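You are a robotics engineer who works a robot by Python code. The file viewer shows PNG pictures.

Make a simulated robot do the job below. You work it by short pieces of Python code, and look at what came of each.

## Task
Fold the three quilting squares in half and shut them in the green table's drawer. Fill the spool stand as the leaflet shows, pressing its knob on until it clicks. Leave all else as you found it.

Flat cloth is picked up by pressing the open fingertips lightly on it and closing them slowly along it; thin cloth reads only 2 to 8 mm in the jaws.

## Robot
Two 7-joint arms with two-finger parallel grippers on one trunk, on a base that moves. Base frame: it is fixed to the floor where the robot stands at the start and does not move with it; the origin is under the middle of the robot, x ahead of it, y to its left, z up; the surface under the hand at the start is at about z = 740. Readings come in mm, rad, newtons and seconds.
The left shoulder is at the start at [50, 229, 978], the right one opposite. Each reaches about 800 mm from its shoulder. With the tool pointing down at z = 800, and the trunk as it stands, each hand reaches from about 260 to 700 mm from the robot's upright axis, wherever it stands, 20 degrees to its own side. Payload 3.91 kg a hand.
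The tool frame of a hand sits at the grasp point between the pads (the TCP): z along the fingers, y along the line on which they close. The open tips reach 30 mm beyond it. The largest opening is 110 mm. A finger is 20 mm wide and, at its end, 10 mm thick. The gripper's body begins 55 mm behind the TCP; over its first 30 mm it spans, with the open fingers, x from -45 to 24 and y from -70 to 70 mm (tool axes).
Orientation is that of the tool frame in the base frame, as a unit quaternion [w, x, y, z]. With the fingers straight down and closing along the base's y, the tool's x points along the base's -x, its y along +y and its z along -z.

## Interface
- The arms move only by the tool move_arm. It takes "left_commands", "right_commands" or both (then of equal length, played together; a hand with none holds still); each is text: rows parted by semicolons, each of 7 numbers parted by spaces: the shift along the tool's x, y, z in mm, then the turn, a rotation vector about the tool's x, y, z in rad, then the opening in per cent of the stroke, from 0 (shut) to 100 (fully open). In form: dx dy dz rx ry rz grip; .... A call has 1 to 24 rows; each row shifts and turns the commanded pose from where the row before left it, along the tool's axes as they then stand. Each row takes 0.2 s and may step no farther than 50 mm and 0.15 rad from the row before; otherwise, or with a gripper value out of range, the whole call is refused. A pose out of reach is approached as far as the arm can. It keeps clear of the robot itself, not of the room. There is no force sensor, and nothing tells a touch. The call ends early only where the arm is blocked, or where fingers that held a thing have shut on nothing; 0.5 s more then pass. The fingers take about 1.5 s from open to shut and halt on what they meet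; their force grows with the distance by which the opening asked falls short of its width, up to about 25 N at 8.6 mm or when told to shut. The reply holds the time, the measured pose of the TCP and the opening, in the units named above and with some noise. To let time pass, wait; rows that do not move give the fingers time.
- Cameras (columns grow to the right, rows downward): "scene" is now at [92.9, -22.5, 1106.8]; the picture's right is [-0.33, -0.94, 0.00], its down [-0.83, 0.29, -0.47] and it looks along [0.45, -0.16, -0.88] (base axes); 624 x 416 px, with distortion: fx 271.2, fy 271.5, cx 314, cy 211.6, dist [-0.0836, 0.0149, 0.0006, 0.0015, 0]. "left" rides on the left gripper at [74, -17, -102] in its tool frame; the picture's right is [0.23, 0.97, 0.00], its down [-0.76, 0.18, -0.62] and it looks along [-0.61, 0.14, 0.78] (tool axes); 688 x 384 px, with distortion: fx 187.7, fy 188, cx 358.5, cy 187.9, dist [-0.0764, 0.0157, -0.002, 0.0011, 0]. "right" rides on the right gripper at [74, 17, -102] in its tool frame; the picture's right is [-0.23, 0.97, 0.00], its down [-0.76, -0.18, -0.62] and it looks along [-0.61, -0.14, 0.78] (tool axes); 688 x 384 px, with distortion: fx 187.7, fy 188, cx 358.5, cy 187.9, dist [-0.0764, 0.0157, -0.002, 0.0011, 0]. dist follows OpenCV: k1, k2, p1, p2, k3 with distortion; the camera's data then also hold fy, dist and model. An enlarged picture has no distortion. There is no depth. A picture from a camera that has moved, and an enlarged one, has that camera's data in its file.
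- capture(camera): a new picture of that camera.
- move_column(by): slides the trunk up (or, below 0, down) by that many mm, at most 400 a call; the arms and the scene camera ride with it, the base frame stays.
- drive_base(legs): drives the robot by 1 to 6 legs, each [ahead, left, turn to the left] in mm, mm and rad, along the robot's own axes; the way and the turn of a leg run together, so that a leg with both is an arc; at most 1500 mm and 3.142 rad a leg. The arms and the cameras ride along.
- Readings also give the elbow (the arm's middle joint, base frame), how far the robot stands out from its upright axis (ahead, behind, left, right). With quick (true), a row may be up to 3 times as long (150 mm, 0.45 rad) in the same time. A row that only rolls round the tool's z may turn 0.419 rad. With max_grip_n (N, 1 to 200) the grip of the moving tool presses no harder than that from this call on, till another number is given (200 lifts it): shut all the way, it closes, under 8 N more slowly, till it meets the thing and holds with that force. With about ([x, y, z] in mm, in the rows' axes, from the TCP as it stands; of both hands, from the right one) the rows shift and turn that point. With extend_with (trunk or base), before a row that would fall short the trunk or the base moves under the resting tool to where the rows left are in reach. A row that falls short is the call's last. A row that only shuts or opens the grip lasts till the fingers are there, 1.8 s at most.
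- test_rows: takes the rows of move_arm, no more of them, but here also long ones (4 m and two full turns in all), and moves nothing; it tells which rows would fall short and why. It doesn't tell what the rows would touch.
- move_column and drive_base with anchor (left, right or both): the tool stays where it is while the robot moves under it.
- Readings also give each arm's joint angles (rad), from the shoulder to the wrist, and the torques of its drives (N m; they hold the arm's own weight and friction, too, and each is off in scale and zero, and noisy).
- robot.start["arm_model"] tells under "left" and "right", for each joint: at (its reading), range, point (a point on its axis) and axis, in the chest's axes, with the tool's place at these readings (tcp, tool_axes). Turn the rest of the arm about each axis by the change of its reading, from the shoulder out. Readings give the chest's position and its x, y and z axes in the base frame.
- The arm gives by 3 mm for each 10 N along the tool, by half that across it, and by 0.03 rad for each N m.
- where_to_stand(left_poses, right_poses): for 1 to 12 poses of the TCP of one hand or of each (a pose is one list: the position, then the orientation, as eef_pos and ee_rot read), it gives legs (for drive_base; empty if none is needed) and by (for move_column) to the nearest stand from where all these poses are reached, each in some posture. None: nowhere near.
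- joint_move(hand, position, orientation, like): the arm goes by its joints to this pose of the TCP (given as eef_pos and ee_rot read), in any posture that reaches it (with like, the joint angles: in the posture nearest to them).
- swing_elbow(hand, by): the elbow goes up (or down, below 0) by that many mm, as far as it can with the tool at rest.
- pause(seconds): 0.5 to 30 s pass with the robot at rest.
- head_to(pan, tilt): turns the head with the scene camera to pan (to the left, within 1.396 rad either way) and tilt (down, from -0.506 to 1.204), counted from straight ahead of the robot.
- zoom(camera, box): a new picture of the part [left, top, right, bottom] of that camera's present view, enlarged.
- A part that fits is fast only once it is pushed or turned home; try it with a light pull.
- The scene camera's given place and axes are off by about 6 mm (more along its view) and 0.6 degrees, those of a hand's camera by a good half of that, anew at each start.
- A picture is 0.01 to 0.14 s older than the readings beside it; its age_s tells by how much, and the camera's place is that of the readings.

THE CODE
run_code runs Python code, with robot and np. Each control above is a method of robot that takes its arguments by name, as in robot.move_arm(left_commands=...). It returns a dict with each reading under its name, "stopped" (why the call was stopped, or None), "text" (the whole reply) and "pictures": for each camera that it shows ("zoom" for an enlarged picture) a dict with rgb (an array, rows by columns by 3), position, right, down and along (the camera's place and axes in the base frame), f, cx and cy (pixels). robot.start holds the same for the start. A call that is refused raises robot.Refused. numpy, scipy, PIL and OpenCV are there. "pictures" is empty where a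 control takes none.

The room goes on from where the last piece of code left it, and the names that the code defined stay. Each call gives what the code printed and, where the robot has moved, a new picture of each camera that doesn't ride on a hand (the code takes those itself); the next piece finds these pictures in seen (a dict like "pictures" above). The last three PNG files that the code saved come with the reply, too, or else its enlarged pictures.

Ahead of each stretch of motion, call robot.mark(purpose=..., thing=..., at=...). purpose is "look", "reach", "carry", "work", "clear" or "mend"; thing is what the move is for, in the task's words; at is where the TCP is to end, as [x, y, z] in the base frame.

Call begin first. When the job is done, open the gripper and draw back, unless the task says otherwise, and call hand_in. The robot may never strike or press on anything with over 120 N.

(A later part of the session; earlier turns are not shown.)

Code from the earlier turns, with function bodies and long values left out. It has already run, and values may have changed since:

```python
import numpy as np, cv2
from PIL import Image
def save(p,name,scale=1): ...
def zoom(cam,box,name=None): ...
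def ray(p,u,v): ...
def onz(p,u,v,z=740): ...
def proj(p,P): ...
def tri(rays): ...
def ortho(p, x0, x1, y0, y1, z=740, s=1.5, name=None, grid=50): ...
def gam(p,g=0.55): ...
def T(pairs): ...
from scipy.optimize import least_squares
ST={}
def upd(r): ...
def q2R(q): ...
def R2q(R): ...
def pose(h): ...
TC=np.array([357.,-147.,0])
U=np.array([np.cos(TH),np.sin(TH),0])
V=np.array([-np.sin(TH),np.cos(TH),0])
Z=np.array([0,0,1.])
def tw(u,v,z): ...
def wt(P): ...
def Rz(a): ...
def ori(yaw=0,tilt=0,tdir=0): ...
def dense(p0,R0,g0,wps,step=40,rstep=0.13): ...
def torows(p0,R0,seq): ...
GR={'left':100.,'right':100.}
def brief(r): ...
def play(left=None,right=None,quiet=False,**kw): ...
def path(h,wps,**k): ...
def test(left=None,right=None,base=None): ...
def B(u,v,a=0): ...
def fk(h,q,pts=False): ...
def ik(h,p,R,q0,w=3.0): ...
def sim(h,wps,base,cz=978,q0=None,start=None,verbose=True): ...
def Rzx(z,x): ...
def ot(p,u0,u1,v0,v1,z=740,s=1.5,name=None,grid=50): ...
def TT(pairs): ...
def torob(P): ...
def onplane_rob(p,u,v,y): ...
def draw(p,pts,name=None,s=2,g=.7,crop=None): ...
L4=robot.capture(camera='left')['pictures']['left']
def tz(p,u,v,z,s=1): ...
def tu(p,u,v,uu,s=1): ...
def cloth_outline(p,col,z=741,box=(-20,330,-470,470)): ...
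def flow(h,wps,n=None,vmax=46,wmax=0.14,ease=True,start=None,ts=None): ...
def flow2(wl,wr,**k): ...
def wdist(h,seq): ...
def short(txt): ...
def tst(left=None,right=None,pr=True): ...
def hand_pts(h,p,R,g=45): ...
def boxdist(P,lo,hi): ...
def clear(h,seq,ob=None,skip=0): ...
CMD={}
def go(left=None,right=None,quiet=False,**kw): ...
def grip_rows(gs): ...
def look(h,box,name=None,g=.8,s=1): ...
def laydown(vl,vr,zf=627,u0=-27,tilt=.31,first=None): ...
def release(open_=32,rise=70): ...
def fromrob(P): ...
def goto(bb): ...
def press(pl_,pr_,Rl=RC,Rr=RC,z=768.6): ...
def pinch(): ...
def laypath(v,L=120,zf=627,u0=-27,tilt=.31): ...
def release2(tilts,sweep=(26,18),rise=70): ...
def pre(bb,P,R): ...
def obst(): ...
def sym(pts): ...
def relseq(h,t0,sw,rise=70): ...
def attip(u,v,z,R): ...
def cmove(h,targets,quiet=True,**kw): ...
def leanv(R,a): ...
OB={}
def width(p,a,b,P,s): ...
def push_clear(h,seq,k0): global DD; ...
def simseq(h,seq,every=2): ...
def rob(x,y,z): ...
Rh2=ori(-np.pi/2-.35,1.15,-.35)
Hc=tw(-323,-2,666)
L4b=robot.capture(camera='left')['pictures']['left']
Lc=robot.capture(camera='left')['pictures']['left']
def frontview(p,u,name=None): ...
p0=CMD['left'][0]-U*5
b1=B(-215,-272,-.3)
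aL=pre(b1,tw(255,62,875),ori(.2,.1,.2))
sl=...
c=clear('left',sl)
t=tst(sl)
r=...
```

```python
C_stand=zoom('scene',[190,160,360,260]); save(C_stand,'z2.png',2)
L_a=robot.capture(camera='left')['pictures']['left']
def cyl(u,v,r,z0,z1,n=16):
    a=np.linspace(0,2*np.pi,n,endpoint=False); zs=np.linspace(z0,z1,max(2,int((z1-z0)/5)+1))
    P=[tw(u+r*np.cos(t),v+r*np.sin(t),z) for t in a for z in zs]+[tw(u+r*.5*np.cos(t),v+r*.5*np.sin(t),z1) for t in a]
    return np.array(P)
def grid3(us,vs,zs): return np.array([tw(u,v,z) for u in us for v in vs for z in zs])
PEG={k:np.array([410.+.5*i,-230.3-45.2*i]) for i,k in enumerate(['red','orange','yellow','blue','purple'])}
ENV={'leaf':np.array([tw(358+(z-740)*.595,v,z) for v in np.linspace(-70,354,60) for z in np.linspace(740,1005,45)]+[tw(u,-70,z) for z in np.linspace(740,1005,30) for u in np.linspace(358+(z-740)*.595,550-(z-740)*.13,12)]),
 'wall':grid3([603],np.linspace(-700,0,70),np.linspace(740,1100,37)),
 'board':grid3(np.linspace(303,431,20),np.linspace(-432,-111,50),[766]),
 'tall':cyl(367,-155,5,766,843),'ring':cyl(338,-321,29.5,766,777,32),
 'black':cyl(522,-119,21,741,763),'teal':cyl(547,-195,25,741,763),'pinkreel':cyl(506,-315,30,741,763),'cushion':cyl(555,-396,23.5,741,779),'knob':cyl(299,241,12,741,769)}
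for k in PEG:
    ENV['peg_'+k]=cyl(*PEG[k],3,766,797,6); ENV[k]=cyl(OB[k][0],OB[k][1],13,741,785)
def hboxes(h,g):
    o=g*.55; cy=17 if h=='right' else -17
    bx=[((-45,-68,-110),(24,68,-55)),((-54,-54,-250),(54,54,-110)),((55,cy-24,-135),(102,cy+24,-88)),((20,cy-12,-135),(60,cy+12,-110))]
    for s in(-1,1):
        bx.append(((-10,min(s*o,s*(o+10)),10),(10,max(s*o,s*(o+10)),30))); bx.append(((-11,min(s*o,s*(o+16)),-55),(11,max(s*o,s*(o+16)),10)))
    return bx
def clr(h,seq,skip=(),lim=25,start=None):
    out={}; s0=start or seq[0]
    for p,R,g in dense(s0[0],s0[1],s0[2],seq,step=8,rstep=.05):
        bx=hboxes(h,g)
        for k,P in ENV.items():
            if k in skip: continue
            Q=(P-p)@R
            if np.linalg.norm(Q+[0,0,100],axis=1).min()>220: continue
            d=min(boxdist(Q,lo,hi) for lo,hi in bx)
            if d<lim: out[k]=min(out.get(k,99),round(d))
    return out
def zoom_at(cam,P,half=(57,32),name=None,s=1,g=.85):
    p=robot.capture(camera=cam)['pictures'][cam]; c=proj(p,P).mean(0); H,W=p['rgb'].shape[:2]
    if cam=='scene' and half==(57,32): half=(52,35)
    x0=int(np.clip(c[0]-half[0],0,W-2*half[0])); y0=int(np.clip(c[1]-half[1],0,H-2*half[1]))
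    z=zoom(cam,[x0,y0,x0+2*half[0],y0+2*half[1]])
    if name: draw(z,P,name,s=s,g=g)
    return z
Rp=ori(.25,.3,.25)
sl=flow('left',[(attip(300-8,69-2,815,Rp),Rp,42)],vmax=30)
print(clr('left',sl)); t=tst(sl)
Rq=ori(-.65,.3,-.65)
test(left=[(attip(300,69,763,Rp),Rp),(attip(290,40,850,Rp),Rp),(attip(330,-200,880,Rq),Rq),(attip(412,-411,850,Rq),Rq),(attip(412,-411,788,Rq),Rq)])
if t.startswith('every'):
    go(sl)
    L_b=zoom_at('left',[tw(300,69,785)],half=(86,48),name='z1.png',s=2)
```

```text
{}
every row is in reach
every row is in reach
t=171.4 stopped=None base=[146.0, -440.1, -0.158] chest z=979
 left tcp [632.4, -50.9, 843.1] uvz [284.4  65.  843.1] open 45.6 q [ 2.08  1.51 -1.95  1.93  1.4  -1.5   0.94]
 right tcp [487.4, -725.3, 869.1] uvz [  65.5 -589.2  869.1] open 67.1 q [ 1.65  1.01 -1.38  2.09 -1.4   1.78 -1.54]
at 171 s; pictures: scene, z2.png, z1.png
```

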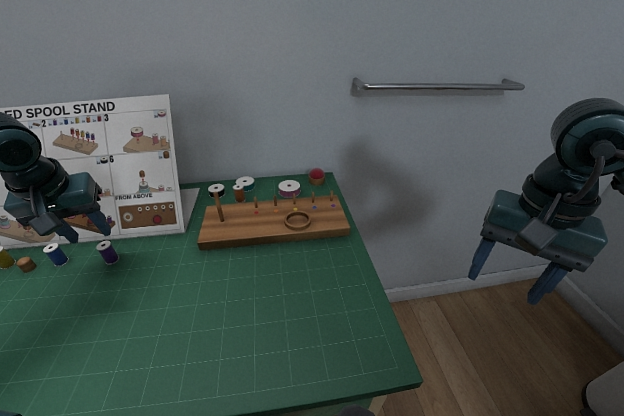

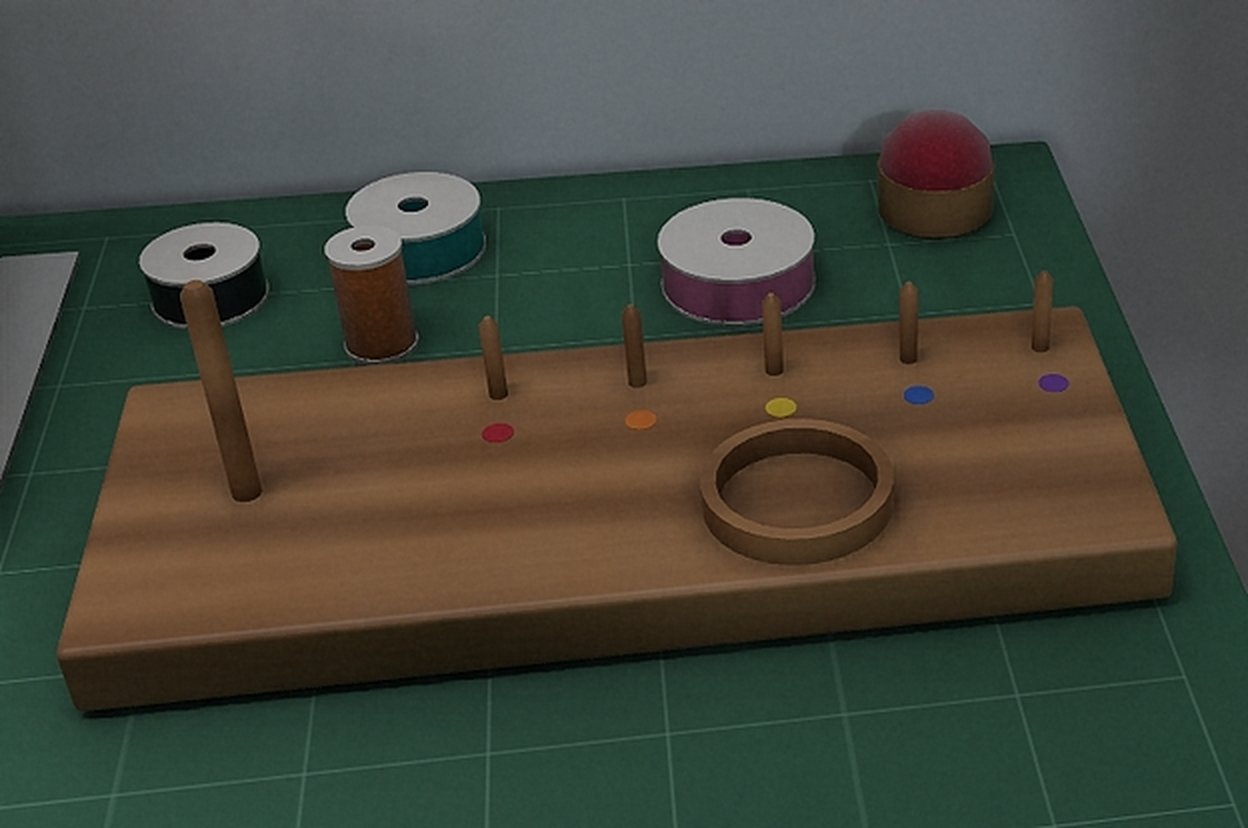

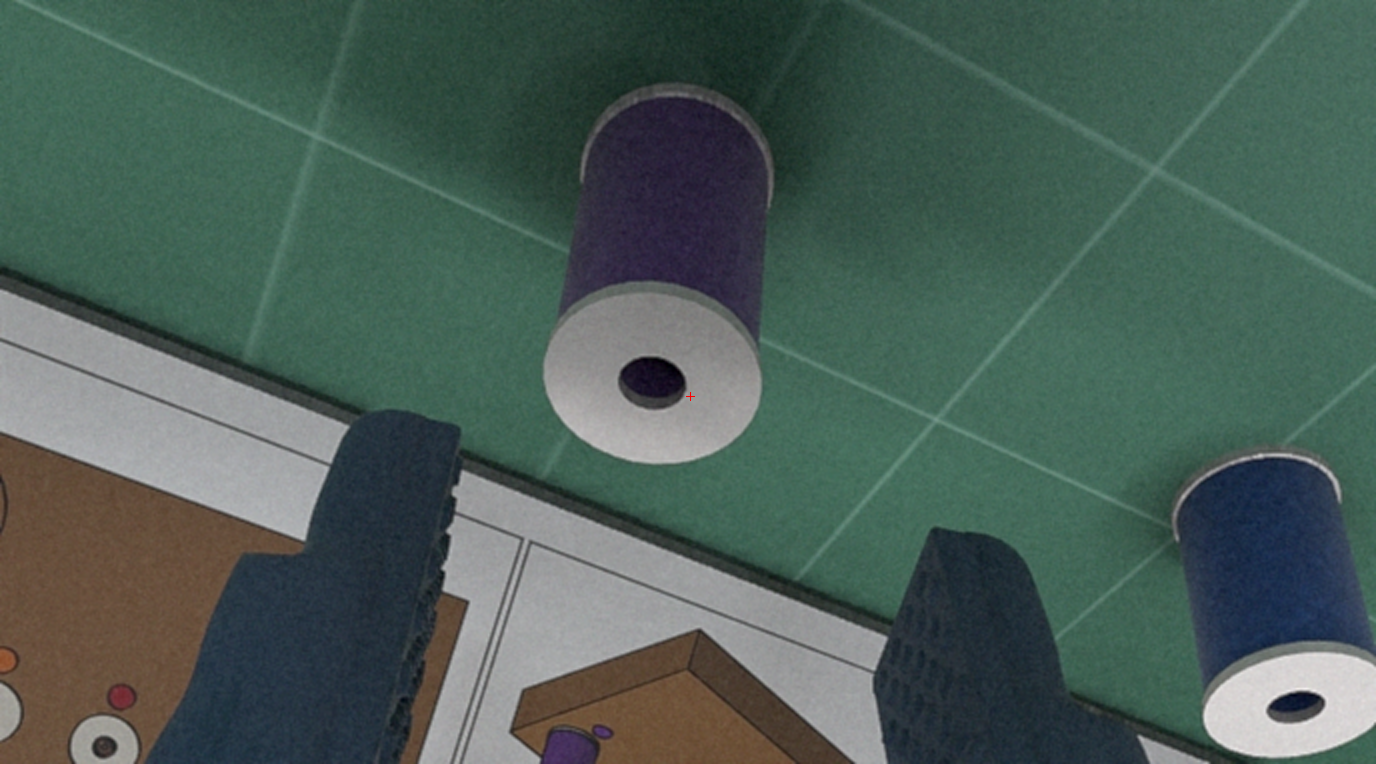

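```python
def edge_pts(p,P,r,z=None,band=2.5,sign=-1,n=90,N=None):
    """radial search for the strongest step (sign -1: brighter inside) round a circle about P with normal N"""
    N=Z if N is None else N
    e1=np.cross(N,[0.3,1,0.1]); e1/=np.linalg.norm(e1); e2=np.cross(N,e1)
    g=cv2.GaussianBlur(p['rgb'].astype(np.float32).min(2),(0,0),.8)
    rs=np.linspace(r-band,r+band,61); out=[]
    for a in np.linspace(0,2*np.pi,n,endpoint=False):
        Q=P+np.outer(rs,e1*np.cos(a)+e2*np.sin(a)); uv=proj(p,Q).astype(np.float32)
        if uv.min()<1 or uv[:,0].max()>g.shape[1]-2 or uv[:,1].max()>g.shape[0]-2: continue
        v=cv2.remap(g,uv[None,:,0],uv[None,:,1],cv2.INTER_LINEAR)[0]; d=sign*np.gradient(v); k=d.argmax()
        if 1<k<59:
            w=np.clip(d[max(0,k-5):k+6]-d[k]*.5,0,None); kk=(w*np.arange(max(0,k-5),min(61,k+6))).sum()/w.sum()
            out.append((P+(e1*np.cos(a)+e2*np.sin(a))*np.interp(kk,np.arange(61),rs),d[k]))
    return out,e1,e2
def fit_circle(p,P,r,band=2.5,sign=-1,it=2,N=None):
    P=np.array(P,float)
    for i in range(it):
        pts,e1,e2=edge_pts(p,P,r,band=band if i==0 else min(band,1.5),sign=sign,N=N)
        Q=np.array([q for q,w in pts])-P; w=np.array([w for q,w in pts]); X=np.c_[Q@e1,Q@e2]; m=w>.35*np.percentile(w,75); X=X[m]
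        s=least_squares(lambda c:np.hypot(X[:,0]-c[0],X[:,1]-c[1])-c[2],[0,0,r],loss='cauchy',f_scale=.12)
        P=P+e1*s.x[0]+e2*s.x[1]; r=s.x[2]
    return P,r,float(np.median(np.abs(s.fun))),len(X)
def find_hole(p,P,rad=9,rh=4):
    """dark spot within a white flange near P (on P's level)"""
    w=wt(P); s=6; im=ot(p,w[0]-rad-14,w[0]+rad+14,w[1]-rad-14,w[1]+rad+14,z=w[2],s=s,grid=0).astype(np.float32).min(2)
    yy,xx=np.mgrid[-12*s:12*s+1,-12*s:12*s+1]; rr=np.hypot(xx,yy)/s
    a=(rr<rh*.9); b=(rr>rh*1.2)&(rr<rh*1.2+5); k=b/b.sum()-a/a.sum()
    c=cv2.filter2D(im,-1,k.astype(np.float32)); c[:14*s]=-1e3;c[-14*s:]=-1e3;c[:,:14*s]=-1e3;c[:,-14*s:]=-1e3
    i,j=np.unravel_index(c.argmax(),c.shape); return tw(w[0]+rad+14-(i+.5)/s,w[1]+rad+14-(j+.5)/s,w[2])
def top(p,P,rh=4,R=13,N=None):
    c=find_hole(p,P,rh=rh); c1,r1,e1,n1=fit_circle(p,c,R,band=2,N=N); c2,r2,e2,n2=fit_circle(p,c1,rh,band=1.5,sign=1,N=N)
    print(' flange',wt(c1).round(2),'r %.2f e %.2f n %d'%(r1,e1,n1),'| hole',wt(c2).round(2),'r %.2f e %.2f'%(r2,e2))
    return c1,r1
c,r_=top(L_b,tw(300,69,785))
print('grid',[tz(L_b,a,b,741,2) for a,b in[(316,137),(1158,172),(937,419)]])
print('base rim',[tz(L_b,a,b,742,2) for a,b in[(582,170),(773,182),(682,84)]])
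p,R=pose('left'); o=ST['left_opening']/2
print('tips',proj(L_b,[p+R@np.array(x) for x in[(10,-o,30),(10,o,30),(-10,o,30)]])*2,' seen (461,428) (935,527) (874,685)')
```

```text
flange [300.41  64.12 785.  ] r 12.96 e 0.04 n 90 | hole [300.54  64.15 785.  ] r 4.00 e 0.02
grid [array([320.9,  19.2, 741. ]), array([270.1, 120.6, 741. ]), array([320.1, 120.1, 741. ])]
base rim [array([307. ,  52.9, 742. ]), array([295.8,  76.4, 742. ]), array([289.4,  59.3, 742. ])]
tips [[481.36231423 400.06411544]
 [926.30699346 496.01968983]
 [866.66083939 654.44971496]]  seen (461,428) (935,527) (874,685)
at 171 s; pictures: none, as the robot has not moved
```

```python
def gpose(c,zg,R,dtip=11): return np.array([c[0],c[1],zg])-R[:,2]*(30-dtip)
def close(h,**kw):
    r=upd(robot.move_arm(**{h+'_commands':grip_rows([0])},**kw)); GR[h]=0; CMD[h]=(CMD[h][0],CMD[h][1],0); print('opening',r[h+'_opening']); return r
def totool(h,P): p,R=pose(h); return R.T@(np.array(P)-p)
def fromtool(h,X): p,R=pose(h); return p+R@np.array(X)
sl=flow('left',[(gpose(c,773,Rp),Rp,38)],vmax=16); print(clr('left',sl,start=CMD['left']))
go(sl,quiet=True); print((pose('left')[0]-CMD['left'][0]).round(1))
L_c=zoom_at('left',[c],half=(57,32)); c0,_=top(L_c,c)
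close('left')
L_d=zoom_at('left',[c],half=(86,48),name='z1.png',s=2); c1,_=top(L_d,c)
HOLD=totool('left',c1); print('top in tool',HOLD.round(2),(pose('left')[0]-CMD['left'][0]).round(1))
```

```text
{'purple': 3}
[-0.4 -0.   0.3]
 flange [300.25  63.81 785.  ] r 12.82 e 0.03 n 57 | hole [300.31  63.83 785.  ] r 4.03 e 0.02
opening 25.0
 flange [300.36  63.38 785.  ] r 12.76 e 0.08 n 60 | hole [300.46  63.36 785.  ] r 4.00 e 0.02
top in tool [-3.73 -0.81  7.95] [-0.5 -0.1  0.3]
at 174 s; pictures: scene, z1.png
```

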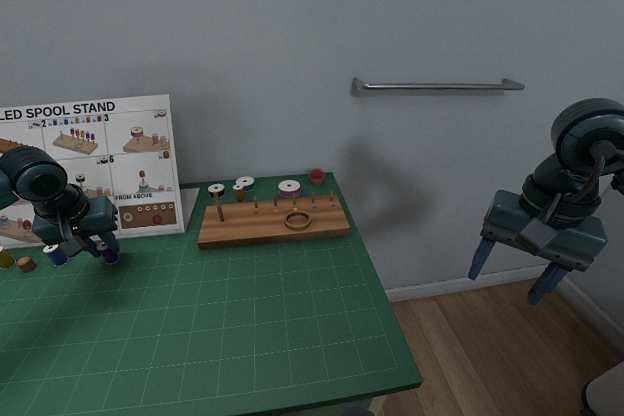

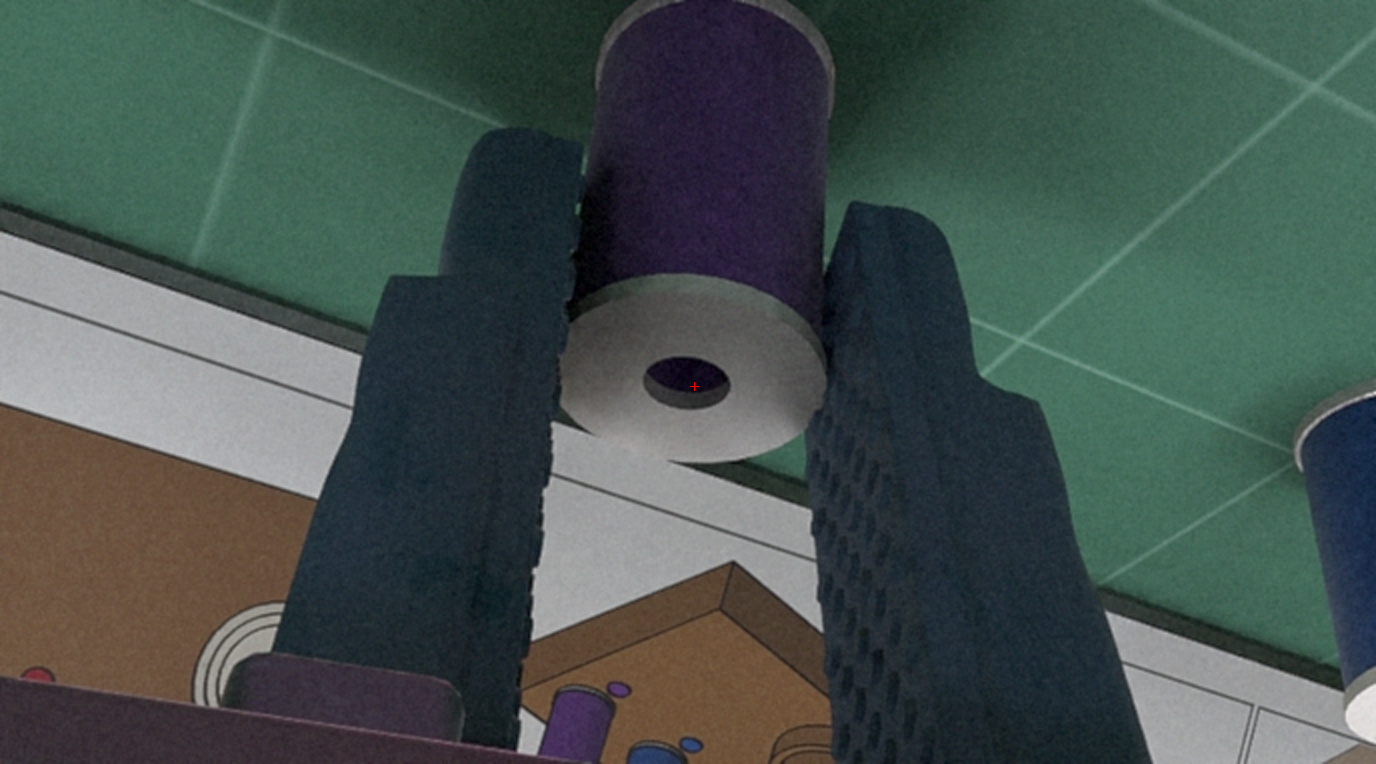

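```python
def hold_info(h,ctop,height):
    p,R=pose(h); return dict(top=R.T@(ctop-p),ax=R.T@Z,H=height)
HI=hold_info('left',c1,44)
def at_bottom(P,R,HI): return np.array(P)-R@(HI['top']-HI['ax']*HI['H'])
robot.mark(purpose="carry",thing="purple spool onto its peg",at=at_bottom(tw(412,-411,767),Rq,HI).tolist())
p0=CMD['left'][0]
sl=flow('left',[(p0+Z*35-U*3,Rp,0),(at_bottom(tw(285,-40,815),ori(-.05,.3,-.05),HI),ori(-.05,.3,-.05),0),(at_bottom(tw(340,-300,840),ori(-.55,.3,-.55),HI),ori(-.55,.3,-.55),0)],start=CMD['left'],vmax=42)
print(len(sl),clr('left',sl,skip=['purple'])); t=tst(sl)
if t.startswith('every'):
    cmove('left',sl,quiet=False)
    P_a=zoom_at('left',[tw(*PEG[k],z) for k in PEG for z in(766,796)],half=(140,78),name='z1.png',s=2)
```

```text
11 {}
every row is in reach
t=176.3 stopped=None base=[145.9, -440.1, -0.158] chest z=979
 left tcp [723.8, -404.7, 891.0] uvz [ 336.  -296.7  891. ] open 25.0 q [ 1.93  0.53 -1.81  1.49  1.7  -1.31  0.67]
 right tcp [487.4, -725.2, 869.1] uvz [  65.5 -589.1  869.1] open 67.1 q [ 1.64  1.01 -1.38  2.09 -1.41  1.78 -1.54]
at 176 s; pictures: scene, z1.png
```

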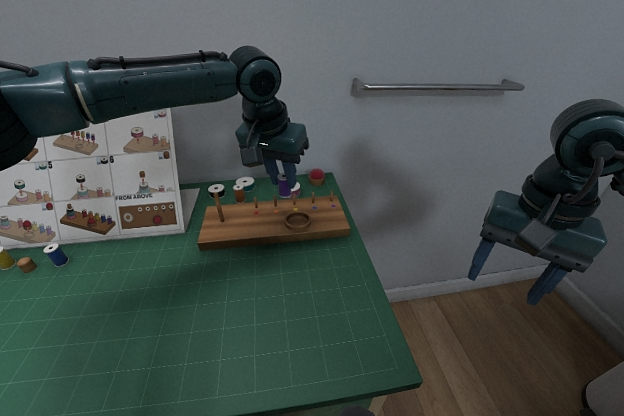

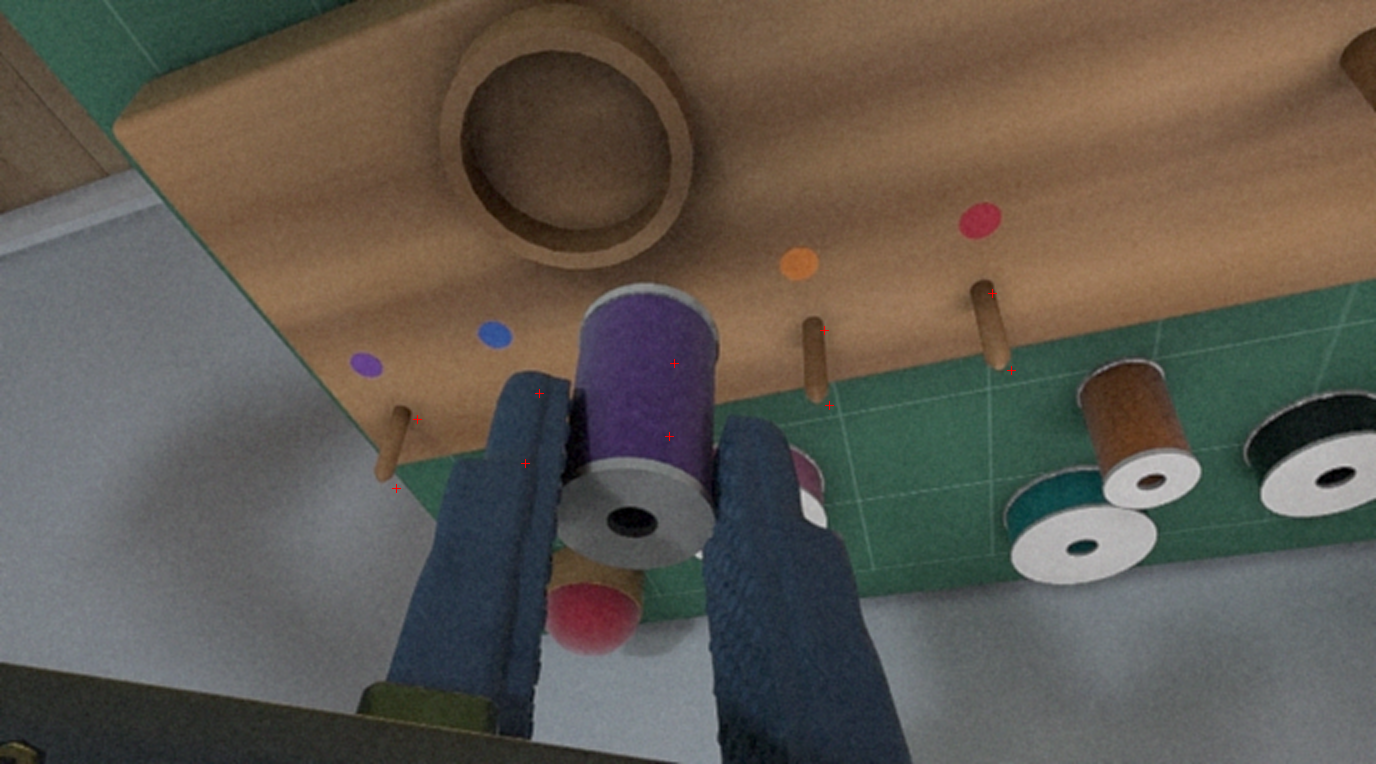

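```python
DOTC={'red':(150,40,55),'orange':(190,105,45),'yellow':(190,165,50),'blue':(45,70,150),'purple':(95,55,135)}
def dot(p,P,rad=14):
    w=wt(P); s=6; im=ot(p,w[0]-rad,w[0]+rad,w[1]-rad,w[1]+rad,z=w[2],s=s,grid=0).astype(np.float32)+8
    ch=im/im.sum(2,keepdims=True); ch=cv2.GaussianBlur(ch,(0,0),2); d=np.linalg.norm(ch-np.median(ch.reshape(-1,3),0),axis=2)
    yy,xx=np.mgrid[-5*s:5*s+1,-5*s:5*s+1]; k=(np.hypot(xx,yy)<4.5*s).astype(np.float32); c=cv2.filter2D(d,-1,k/k.sum(),borderType=cv2.BORDER_CONSTANT)
    i,j=np.unravel_index(c.argmax(),c.shape); Y,X=np.mgrid[:d.shape[0],:d.shape[1]]
    m=(d>.5*c.max())&(np.hypot(Y-i,X-j)<7*s)
    return tw(w[0]+rad-(Y[m].mean()+.5)/s,w[1]+rad-(X[m].mean()+.5)/s,w[2]),np.sqrt(m.sum()/np.pi)/s
Pa={}
for k in['purple','blue','orange','red']:
    Pa[k]=zoom_at('left',[tw(PEG[k][0]-14,PEG[k][1],775)]); d,r_=dot(Pa[k],tw(PEG[k][0]-26,PEG[k][1],766)); Pa[k+'dot']=d; print(k,wt(d).round(1),round(r_,2))
print([ (k,tz(P_a,a,b,766,2)) for k,(a,b) in {'purple':(402,413),'orange':(813,325),'red':(982,289)}.items()])
Pa['orange_sp']=zoom_at('left',[tw(480,-186,785)]); top(Pa['orange_sp'],tw(480,-186,785))
Pa['black']=zoom_at('left',[tw(518,-121,763)]); top(Pa['black'],tw(518,-121,763),rh=5.5,R=21)
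Pa['teal']=zoom_at('left',[tw(542,-197,763)]); top(Pa['teal'],tw(542,-197,763),rh=5.5,R=25)
Pa['full']=robot.capture(camera='left')['pictures']['left']; Pa['tall']=zoom_at('left',[tw(362,-157,800)],half=(86,48))
sl=flow('left',[(at_bottom(tw(406,-413,824),Rq,HI),Rq,0)],start=CMD['left'],vmax=35); print(clr('left',sl,skip=['purple']))
if tst(sl).startswith('every'):
    cmove('left',sl,quiet=False); print((pose('left')[0]-CMD['left'][0]).round(1))
    P_b=zoom_at('left',[tw(406,-413,796),tw(406,-413,766),tw(406,-413,824)],half=(57,32),name='z1.png',s=2)
    draw(Pa['purple'],[tw(406,-413,796),tw(406,-413,766)],'z2.png',s=2);
```

```text
purple [ 386.7 -414.2  766. ] 5.06
blue [ 386.6 -368.9  766. ] 5.03
orange [ 386.7 -278.3  766. ] 5.11
red [ 386.7 -232.8  766. ] 5.04
[('purple', array([ 408.3, -414.4,  766. ])), ('orange', array([ 408., -278.,  766.])), ('red', array([ 408. , -232.6,  766. ]))]
 flange [ 478.28 -188.28  785.  ] r 12.90 e 0.05 n 90 | hole [ 478.27 -188.29  785.  ] r 4.01 e 0.04
 flange [ 518.59 -124.03  763.  ] r 20.82 e 0.08 n 90 | hole [ 518.68 -124.    763.  ] r 5.57 e 0.05
 flange [ 541.25 -199.14  763.  ] r 24.68 e 0.09 n 90 | hole [ 541.32 -199.15  763.  ] r 5.53 e 0.04
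{}
every row is in reach
t=177.7 stopped=None base=[145.9, -440.1, -0.158] chest z=977
 left tcp [802.0, -508.6, 874.7] uvz [ 402.2 -408.7  874.7] open 25.0 q [ 1.78  0.05 -1.76  0.72  1.76 -1.32  0.29]
 right tcp [487.4, -725.1, 869.2] uvz [  65.6 -589.   869.2] open 67.1 q [ 1.65  1.01 -1.38  2.09 -1.4   1.78 -1.54]
[0.5 0.1 0.2]
at 178 s; pictures: scene, z1.png, z2.png
```

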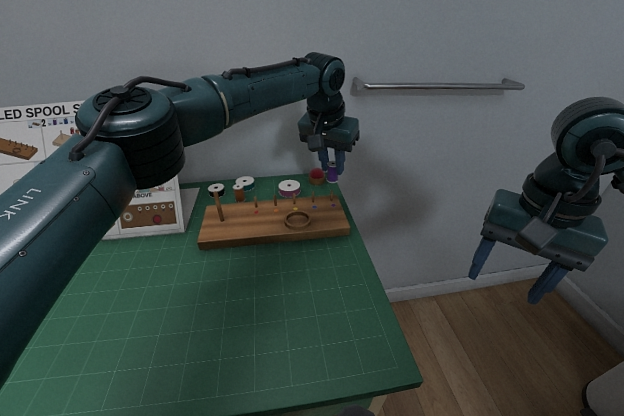

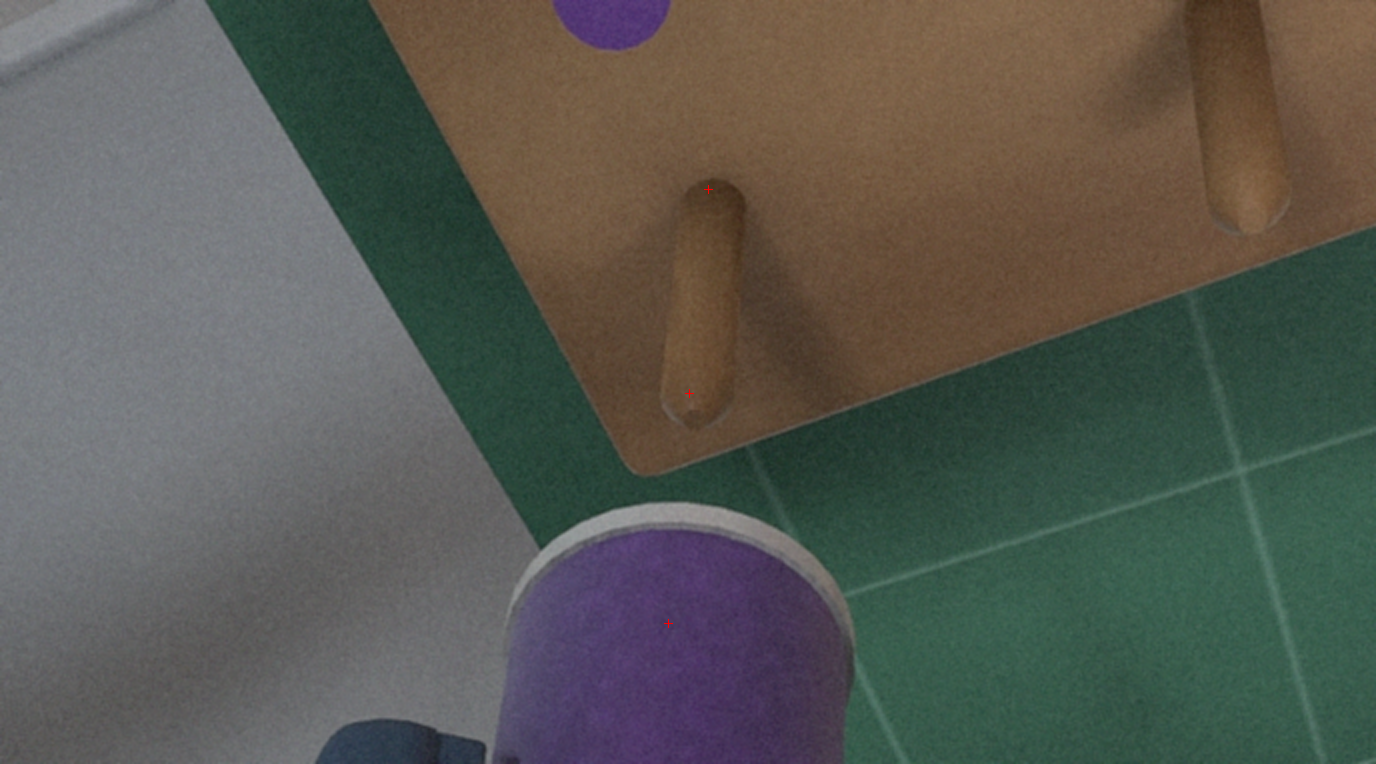

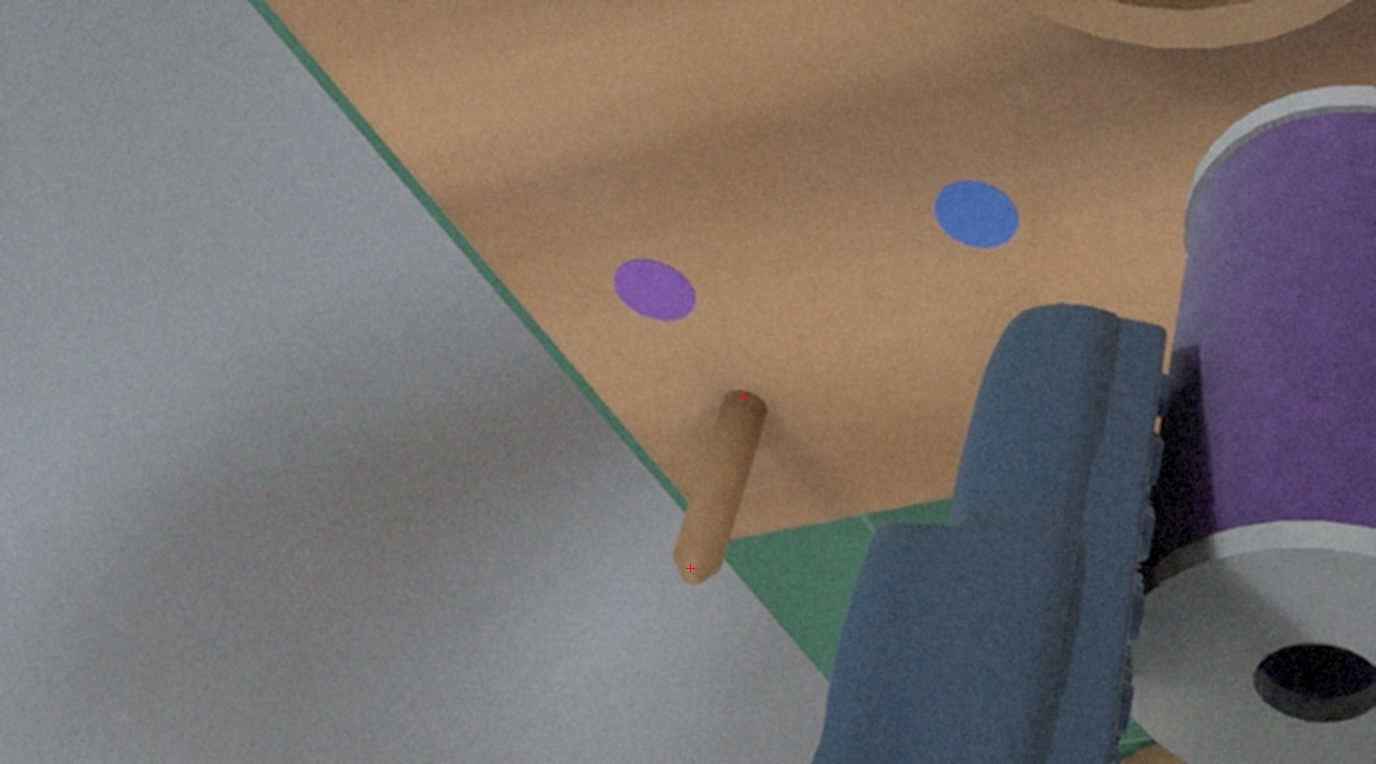

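```python
def px(p,u,v,s): return (p,(u+.5)/s-.5,(v+.5)/s-.5,1)
print('tip',TT([px(P_b,695,420,2),px(Pa['purple'],691,579,2)]))
print('base',TT([px(P_b,715,204,2),px(Pa['purple'],744,406,2)]))
Pb={}
for k in['purple','blue','yellow']:
    Pb[k]=zoom_at('left',[tw(386,PEG[k][1]-3,766)]); d,r_=dot(Pb[k],tw(386,PEG[k][1]-3,766)); print(k,wt(d).round(2),round(r_,2))
    if k in Pa:
        o1,o2=Pa[k]['position'],Pb[k]['position']; d1=Pa[k+'dot']-o1; d2=d-o2
        P,e=tri([(o1,d1/np.linalg.norm(d1)),(o2,d2/np.linalg.norm(d2))]); print('   tri',wt(P).round(2),np.round(e,2))
def spool_check(h,HI,rh=4,R=13):
    ct=fromtool(h,HI['top']); N=pose(h)[1]@HI['ax']
    z=zoom_at(h,[ct,ct-N*HI['H']],half=(86,48))
    c2,r2,e2,_=fit_circle(z,ct,rh,band=1.5,sign=1,N=N); print('top shift (tool)',(totool(h,c2)-HI['top']).round(2),'r %.2f'%r2,'axis',wt(TC+N).round(3))
    a=np.linspace(0,2*np.pi,24,endpoint=False); e1=np.cross(N,V); e1/=np.linalg.norm(e1); e2_=np.cross(N,e1)
    draw(z,[ct-N*k+R*(e1*np.cos(t)+e2_*np.sin(t)) for t in a for k in(0,HI['H'])],'z3.png',s=2)
    return wt(ct-N*HI['H'])
print('bottom',spool_check('left',HI).round(2))
for z in (796,797,798): print(z,tz(*px(P_b,695,420,2)[:3],z))
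for z in (766,767,768): print(z,tz(*px(P_b,715,204,2)[:3],z))
```

```text
tip (array([ 407.9, -413.6,  796.4]), array([0.4, 0.4]))
base (array([ 406.4, -412.7,  767.8]), array([0.2, 0.2]))
purple [ 386.86 -413.51  766.  ] 5.08
   tri [ 386.25 -413.37  766.93] [0.26 0.26]
blue [ 386.85 -367.97  766.  ] 5.07
   tri [ 386.01 -368.07  767.33] [0.31 0.31]
yellow [ 386.84 -322.23  766.  ] 5.1
top shift (tool) [ 0.28  0.44 -0.08] r 4.00 axis [-0.006  0.001  1.   ]
bottom [ 406.71 -412.92  824.23]
796 [ 408.5 -413.6  796. ]
797 [ 407.8 -413.3  797. ]
798 [ 407.2 -412.9  798. ]
766 [ 407.5 -413.   766. ]
767 [ 407.  -412.7  767. ]
768 [ 406.5 -412.5  768. ]
at 178 s; pictures: z3.png
```

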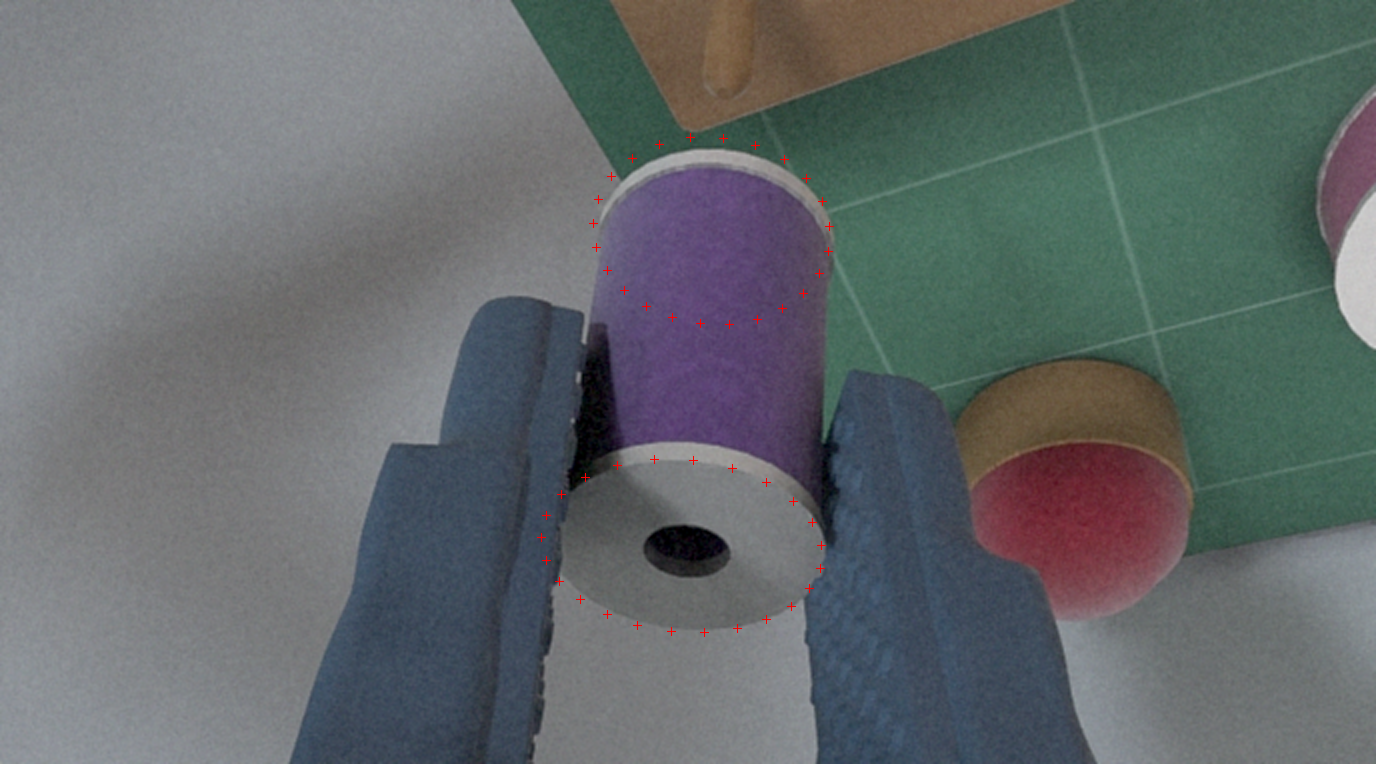

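```python
HI['H']=42; HI['top']=HI['top']+np.array([.28,.44,-.08])
def bottom(h,HI): return wt(fromtool(h,HI['top']-HI['ax']*HI['H']))
def lower(h,HI,uv,z,first=None,step=7):
    b=bottom(h,HI); d=U*(uv[0]-b[0])+V*(uv[1]-b[1]); p,R,g=CMD[h]; dz=b[2]-z
    n=max(2,int(np.ceil(dz/step))); fs=np.linspace(0,1,n+1)[1:]
    cmove(h,[(p+d*min(1,f*2.5)-Z*dz*(1-(1-f)**1.4),R,g) for f in fs])
    lag=pose(h)[0]-CMD[h][0]; print('bottom',bottom(h,HI).round(1),'lag',lag.round(1)); return lag
lag=lower('left',HI,(407.3,-413.1),791)
spool_check('left',HI)
zoom_at('scene',[tw(411,-411,790)],name='z1.png',s=2);
```

```text
bottom [ 407.3 -413.   791.1] lag [0.5 0.2 0.3]
top shift (tool) [ 0.32  0.01 -0.1 ] r 3.99 axis [-0.004  0.     1.   ]
at 179 s; pictures: scene, z3.png, z1.png
```

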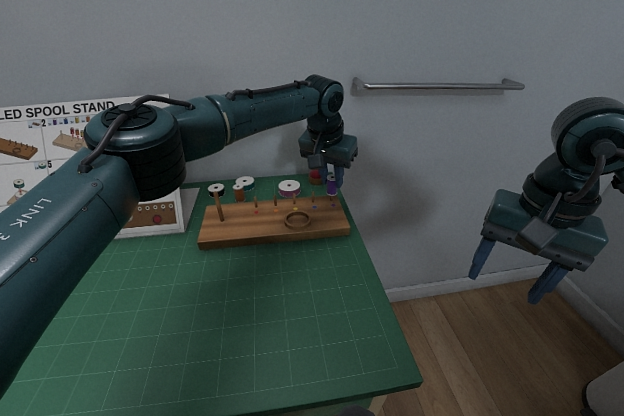

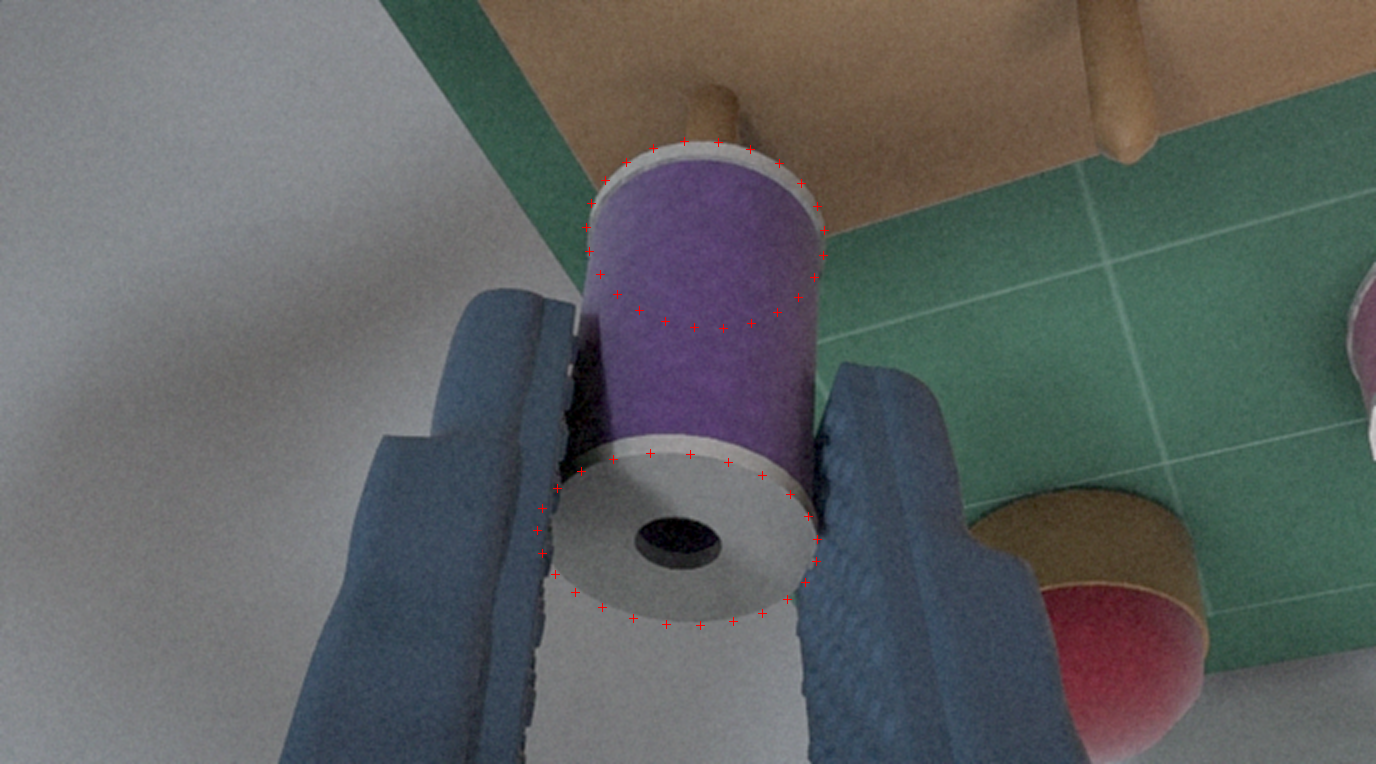

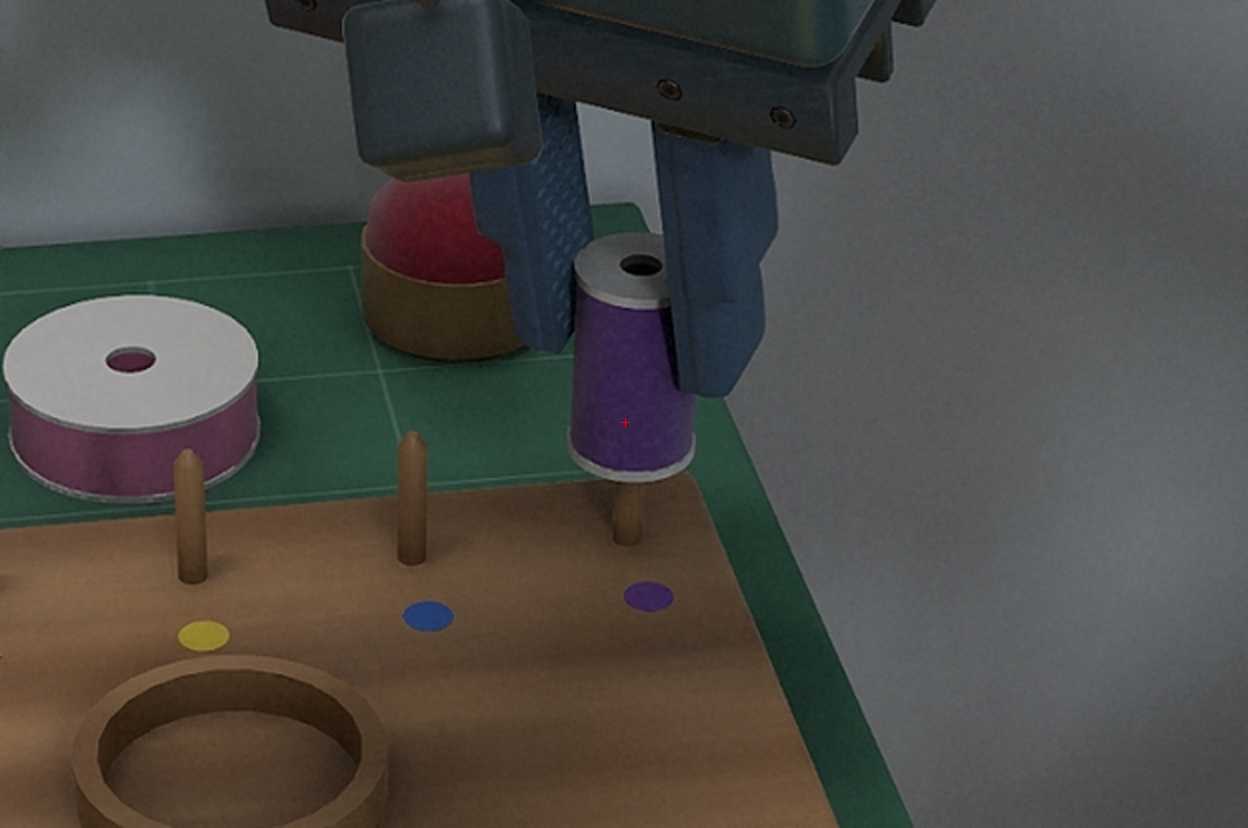

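```python
lag=lower('left',HI,(407.3,-413.1),766.3)
print(ST['left_joint torques'])
spool_check('left',HI)
```

```text
bottom [ 407.4 -413.1  769. ] lag [0.6 0.3 3. ]
[15.33, -2.22, 3.86, -0.86, 0.11, 0.35, 0.02]
top shift (tool) [ 0.07  0.08 -0.02] r 3.98 axis [-0.005  0.003  1.   ]
at 180 s; pictures: scene, z3.png
```

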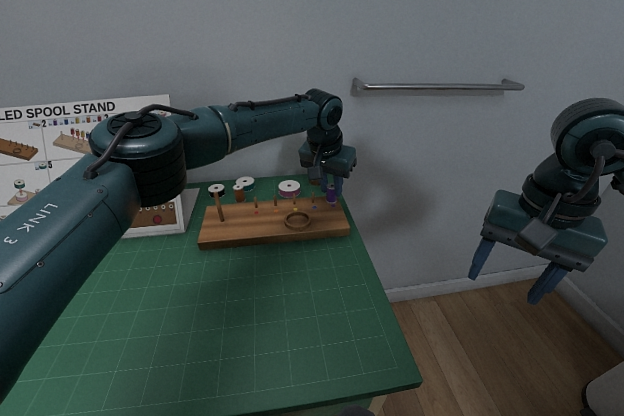

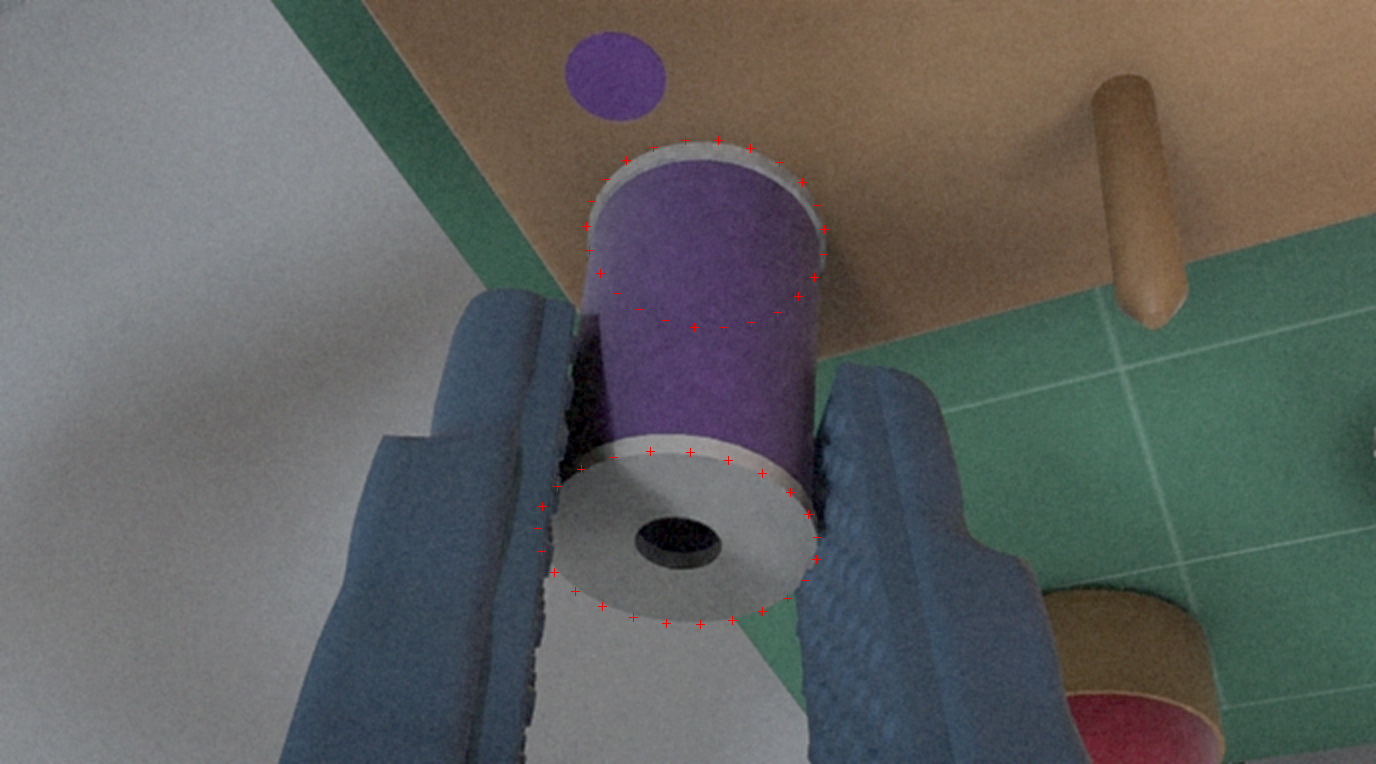

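```python
SP={'blue':np.array([306.,173.5]),'yellow':np.array([311.,289.5]),'red':np.array([310.,356.]),'orange':np.array([478.3,-188.3])}
PEGL={k:np.array([407.2,-413.1+45.1*i]) for i,k in enumerate(['purple','blue','yellow','orange','red'])}
def placed(k): ENV[k]=cyl(*PEGL[k],13,767,811)
def letgo(h,g,thing):
    p,R,_=CMD[h]; lag=max(0,(pose(h)[0]-p)[2]-.8); p=p+Z*lag
    robot.mark(purpose="clear",thing=thing,at=(p+Z*45).tolist())
    cmove(h,[(p,R,g),(p+Z*.1,R,g),(p+Z*.2,R,g)])
def to_spool(k,Rp,via,hover=30,g=42):
    p,R,g0=CMD['left']; u,v=SP[k]; c=tw(u,v,785)
    ph=gpose(c,773,Rp)-Rp[:,2]*(22+hover)
    sl=flow('left',[(p+Z*32-U*2,R,g0),(p+Z*60-U*25+V*25,R,g)]+via+[(ph,Rp,g)],start=CMD['left'])
    cc=clr('left',sl,start=CMD['left']); print(len(sl),cc); t=tst(sl)
    if not t.startswith('every') or min(cc.values(),default=9)<2: return None
    robot.mark(purpose="reach",thing=k+" spool",at=gpose(c,773,Rp).tolist())
    cmove('left',sl)
    z=zoom_at('left',[c],half=(57,32)); c,r_=top(z,c); draw(z,[c],'z1.png',s=1); return c
def grip_spool(c,Rp):
    sl=flow('left',[(gpose(c,773,Rp),Rp,38)],vmax=16,start=CMD['left']); print(clr('left',sl,start=CMD['left']))
    cmove('left',sl); r=close('left')
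    z=zoom_at('left',[c],half=(57,32)); c1,_,_,_=fit_circle(z,c,4,band=1.8,sign=1)
    HI=hold_info('left',c1,42); print('top in tool',HI['top'].round(2)); return HI,r['left_opening']
placed('purple'); letgo('left',31,'purple spool on its peg')
Rp=ori(.3,.2,.3)
c=to_spool('blue',Rp,[(tw(290,-130,895),ori(-.2,.22,-.2),42),(tw(270,100,865),ori(.2,.2,.2),42)])
zoom_at('scene',[tw(411,-350,790)],name='z2.png',s=1.5);
```

```text
16 {'peg_blue': 17, 'peg_purple': 9, 'purple': 4}
every row is in reach
 flange [308.12 173.6  785.  ] r 13.00 e 0.07 n 90 | hole [308.33 173.72 785.  ] r 4.04 e 0.02
at 185 s; pictures: scene, z1.png, z2.png
```

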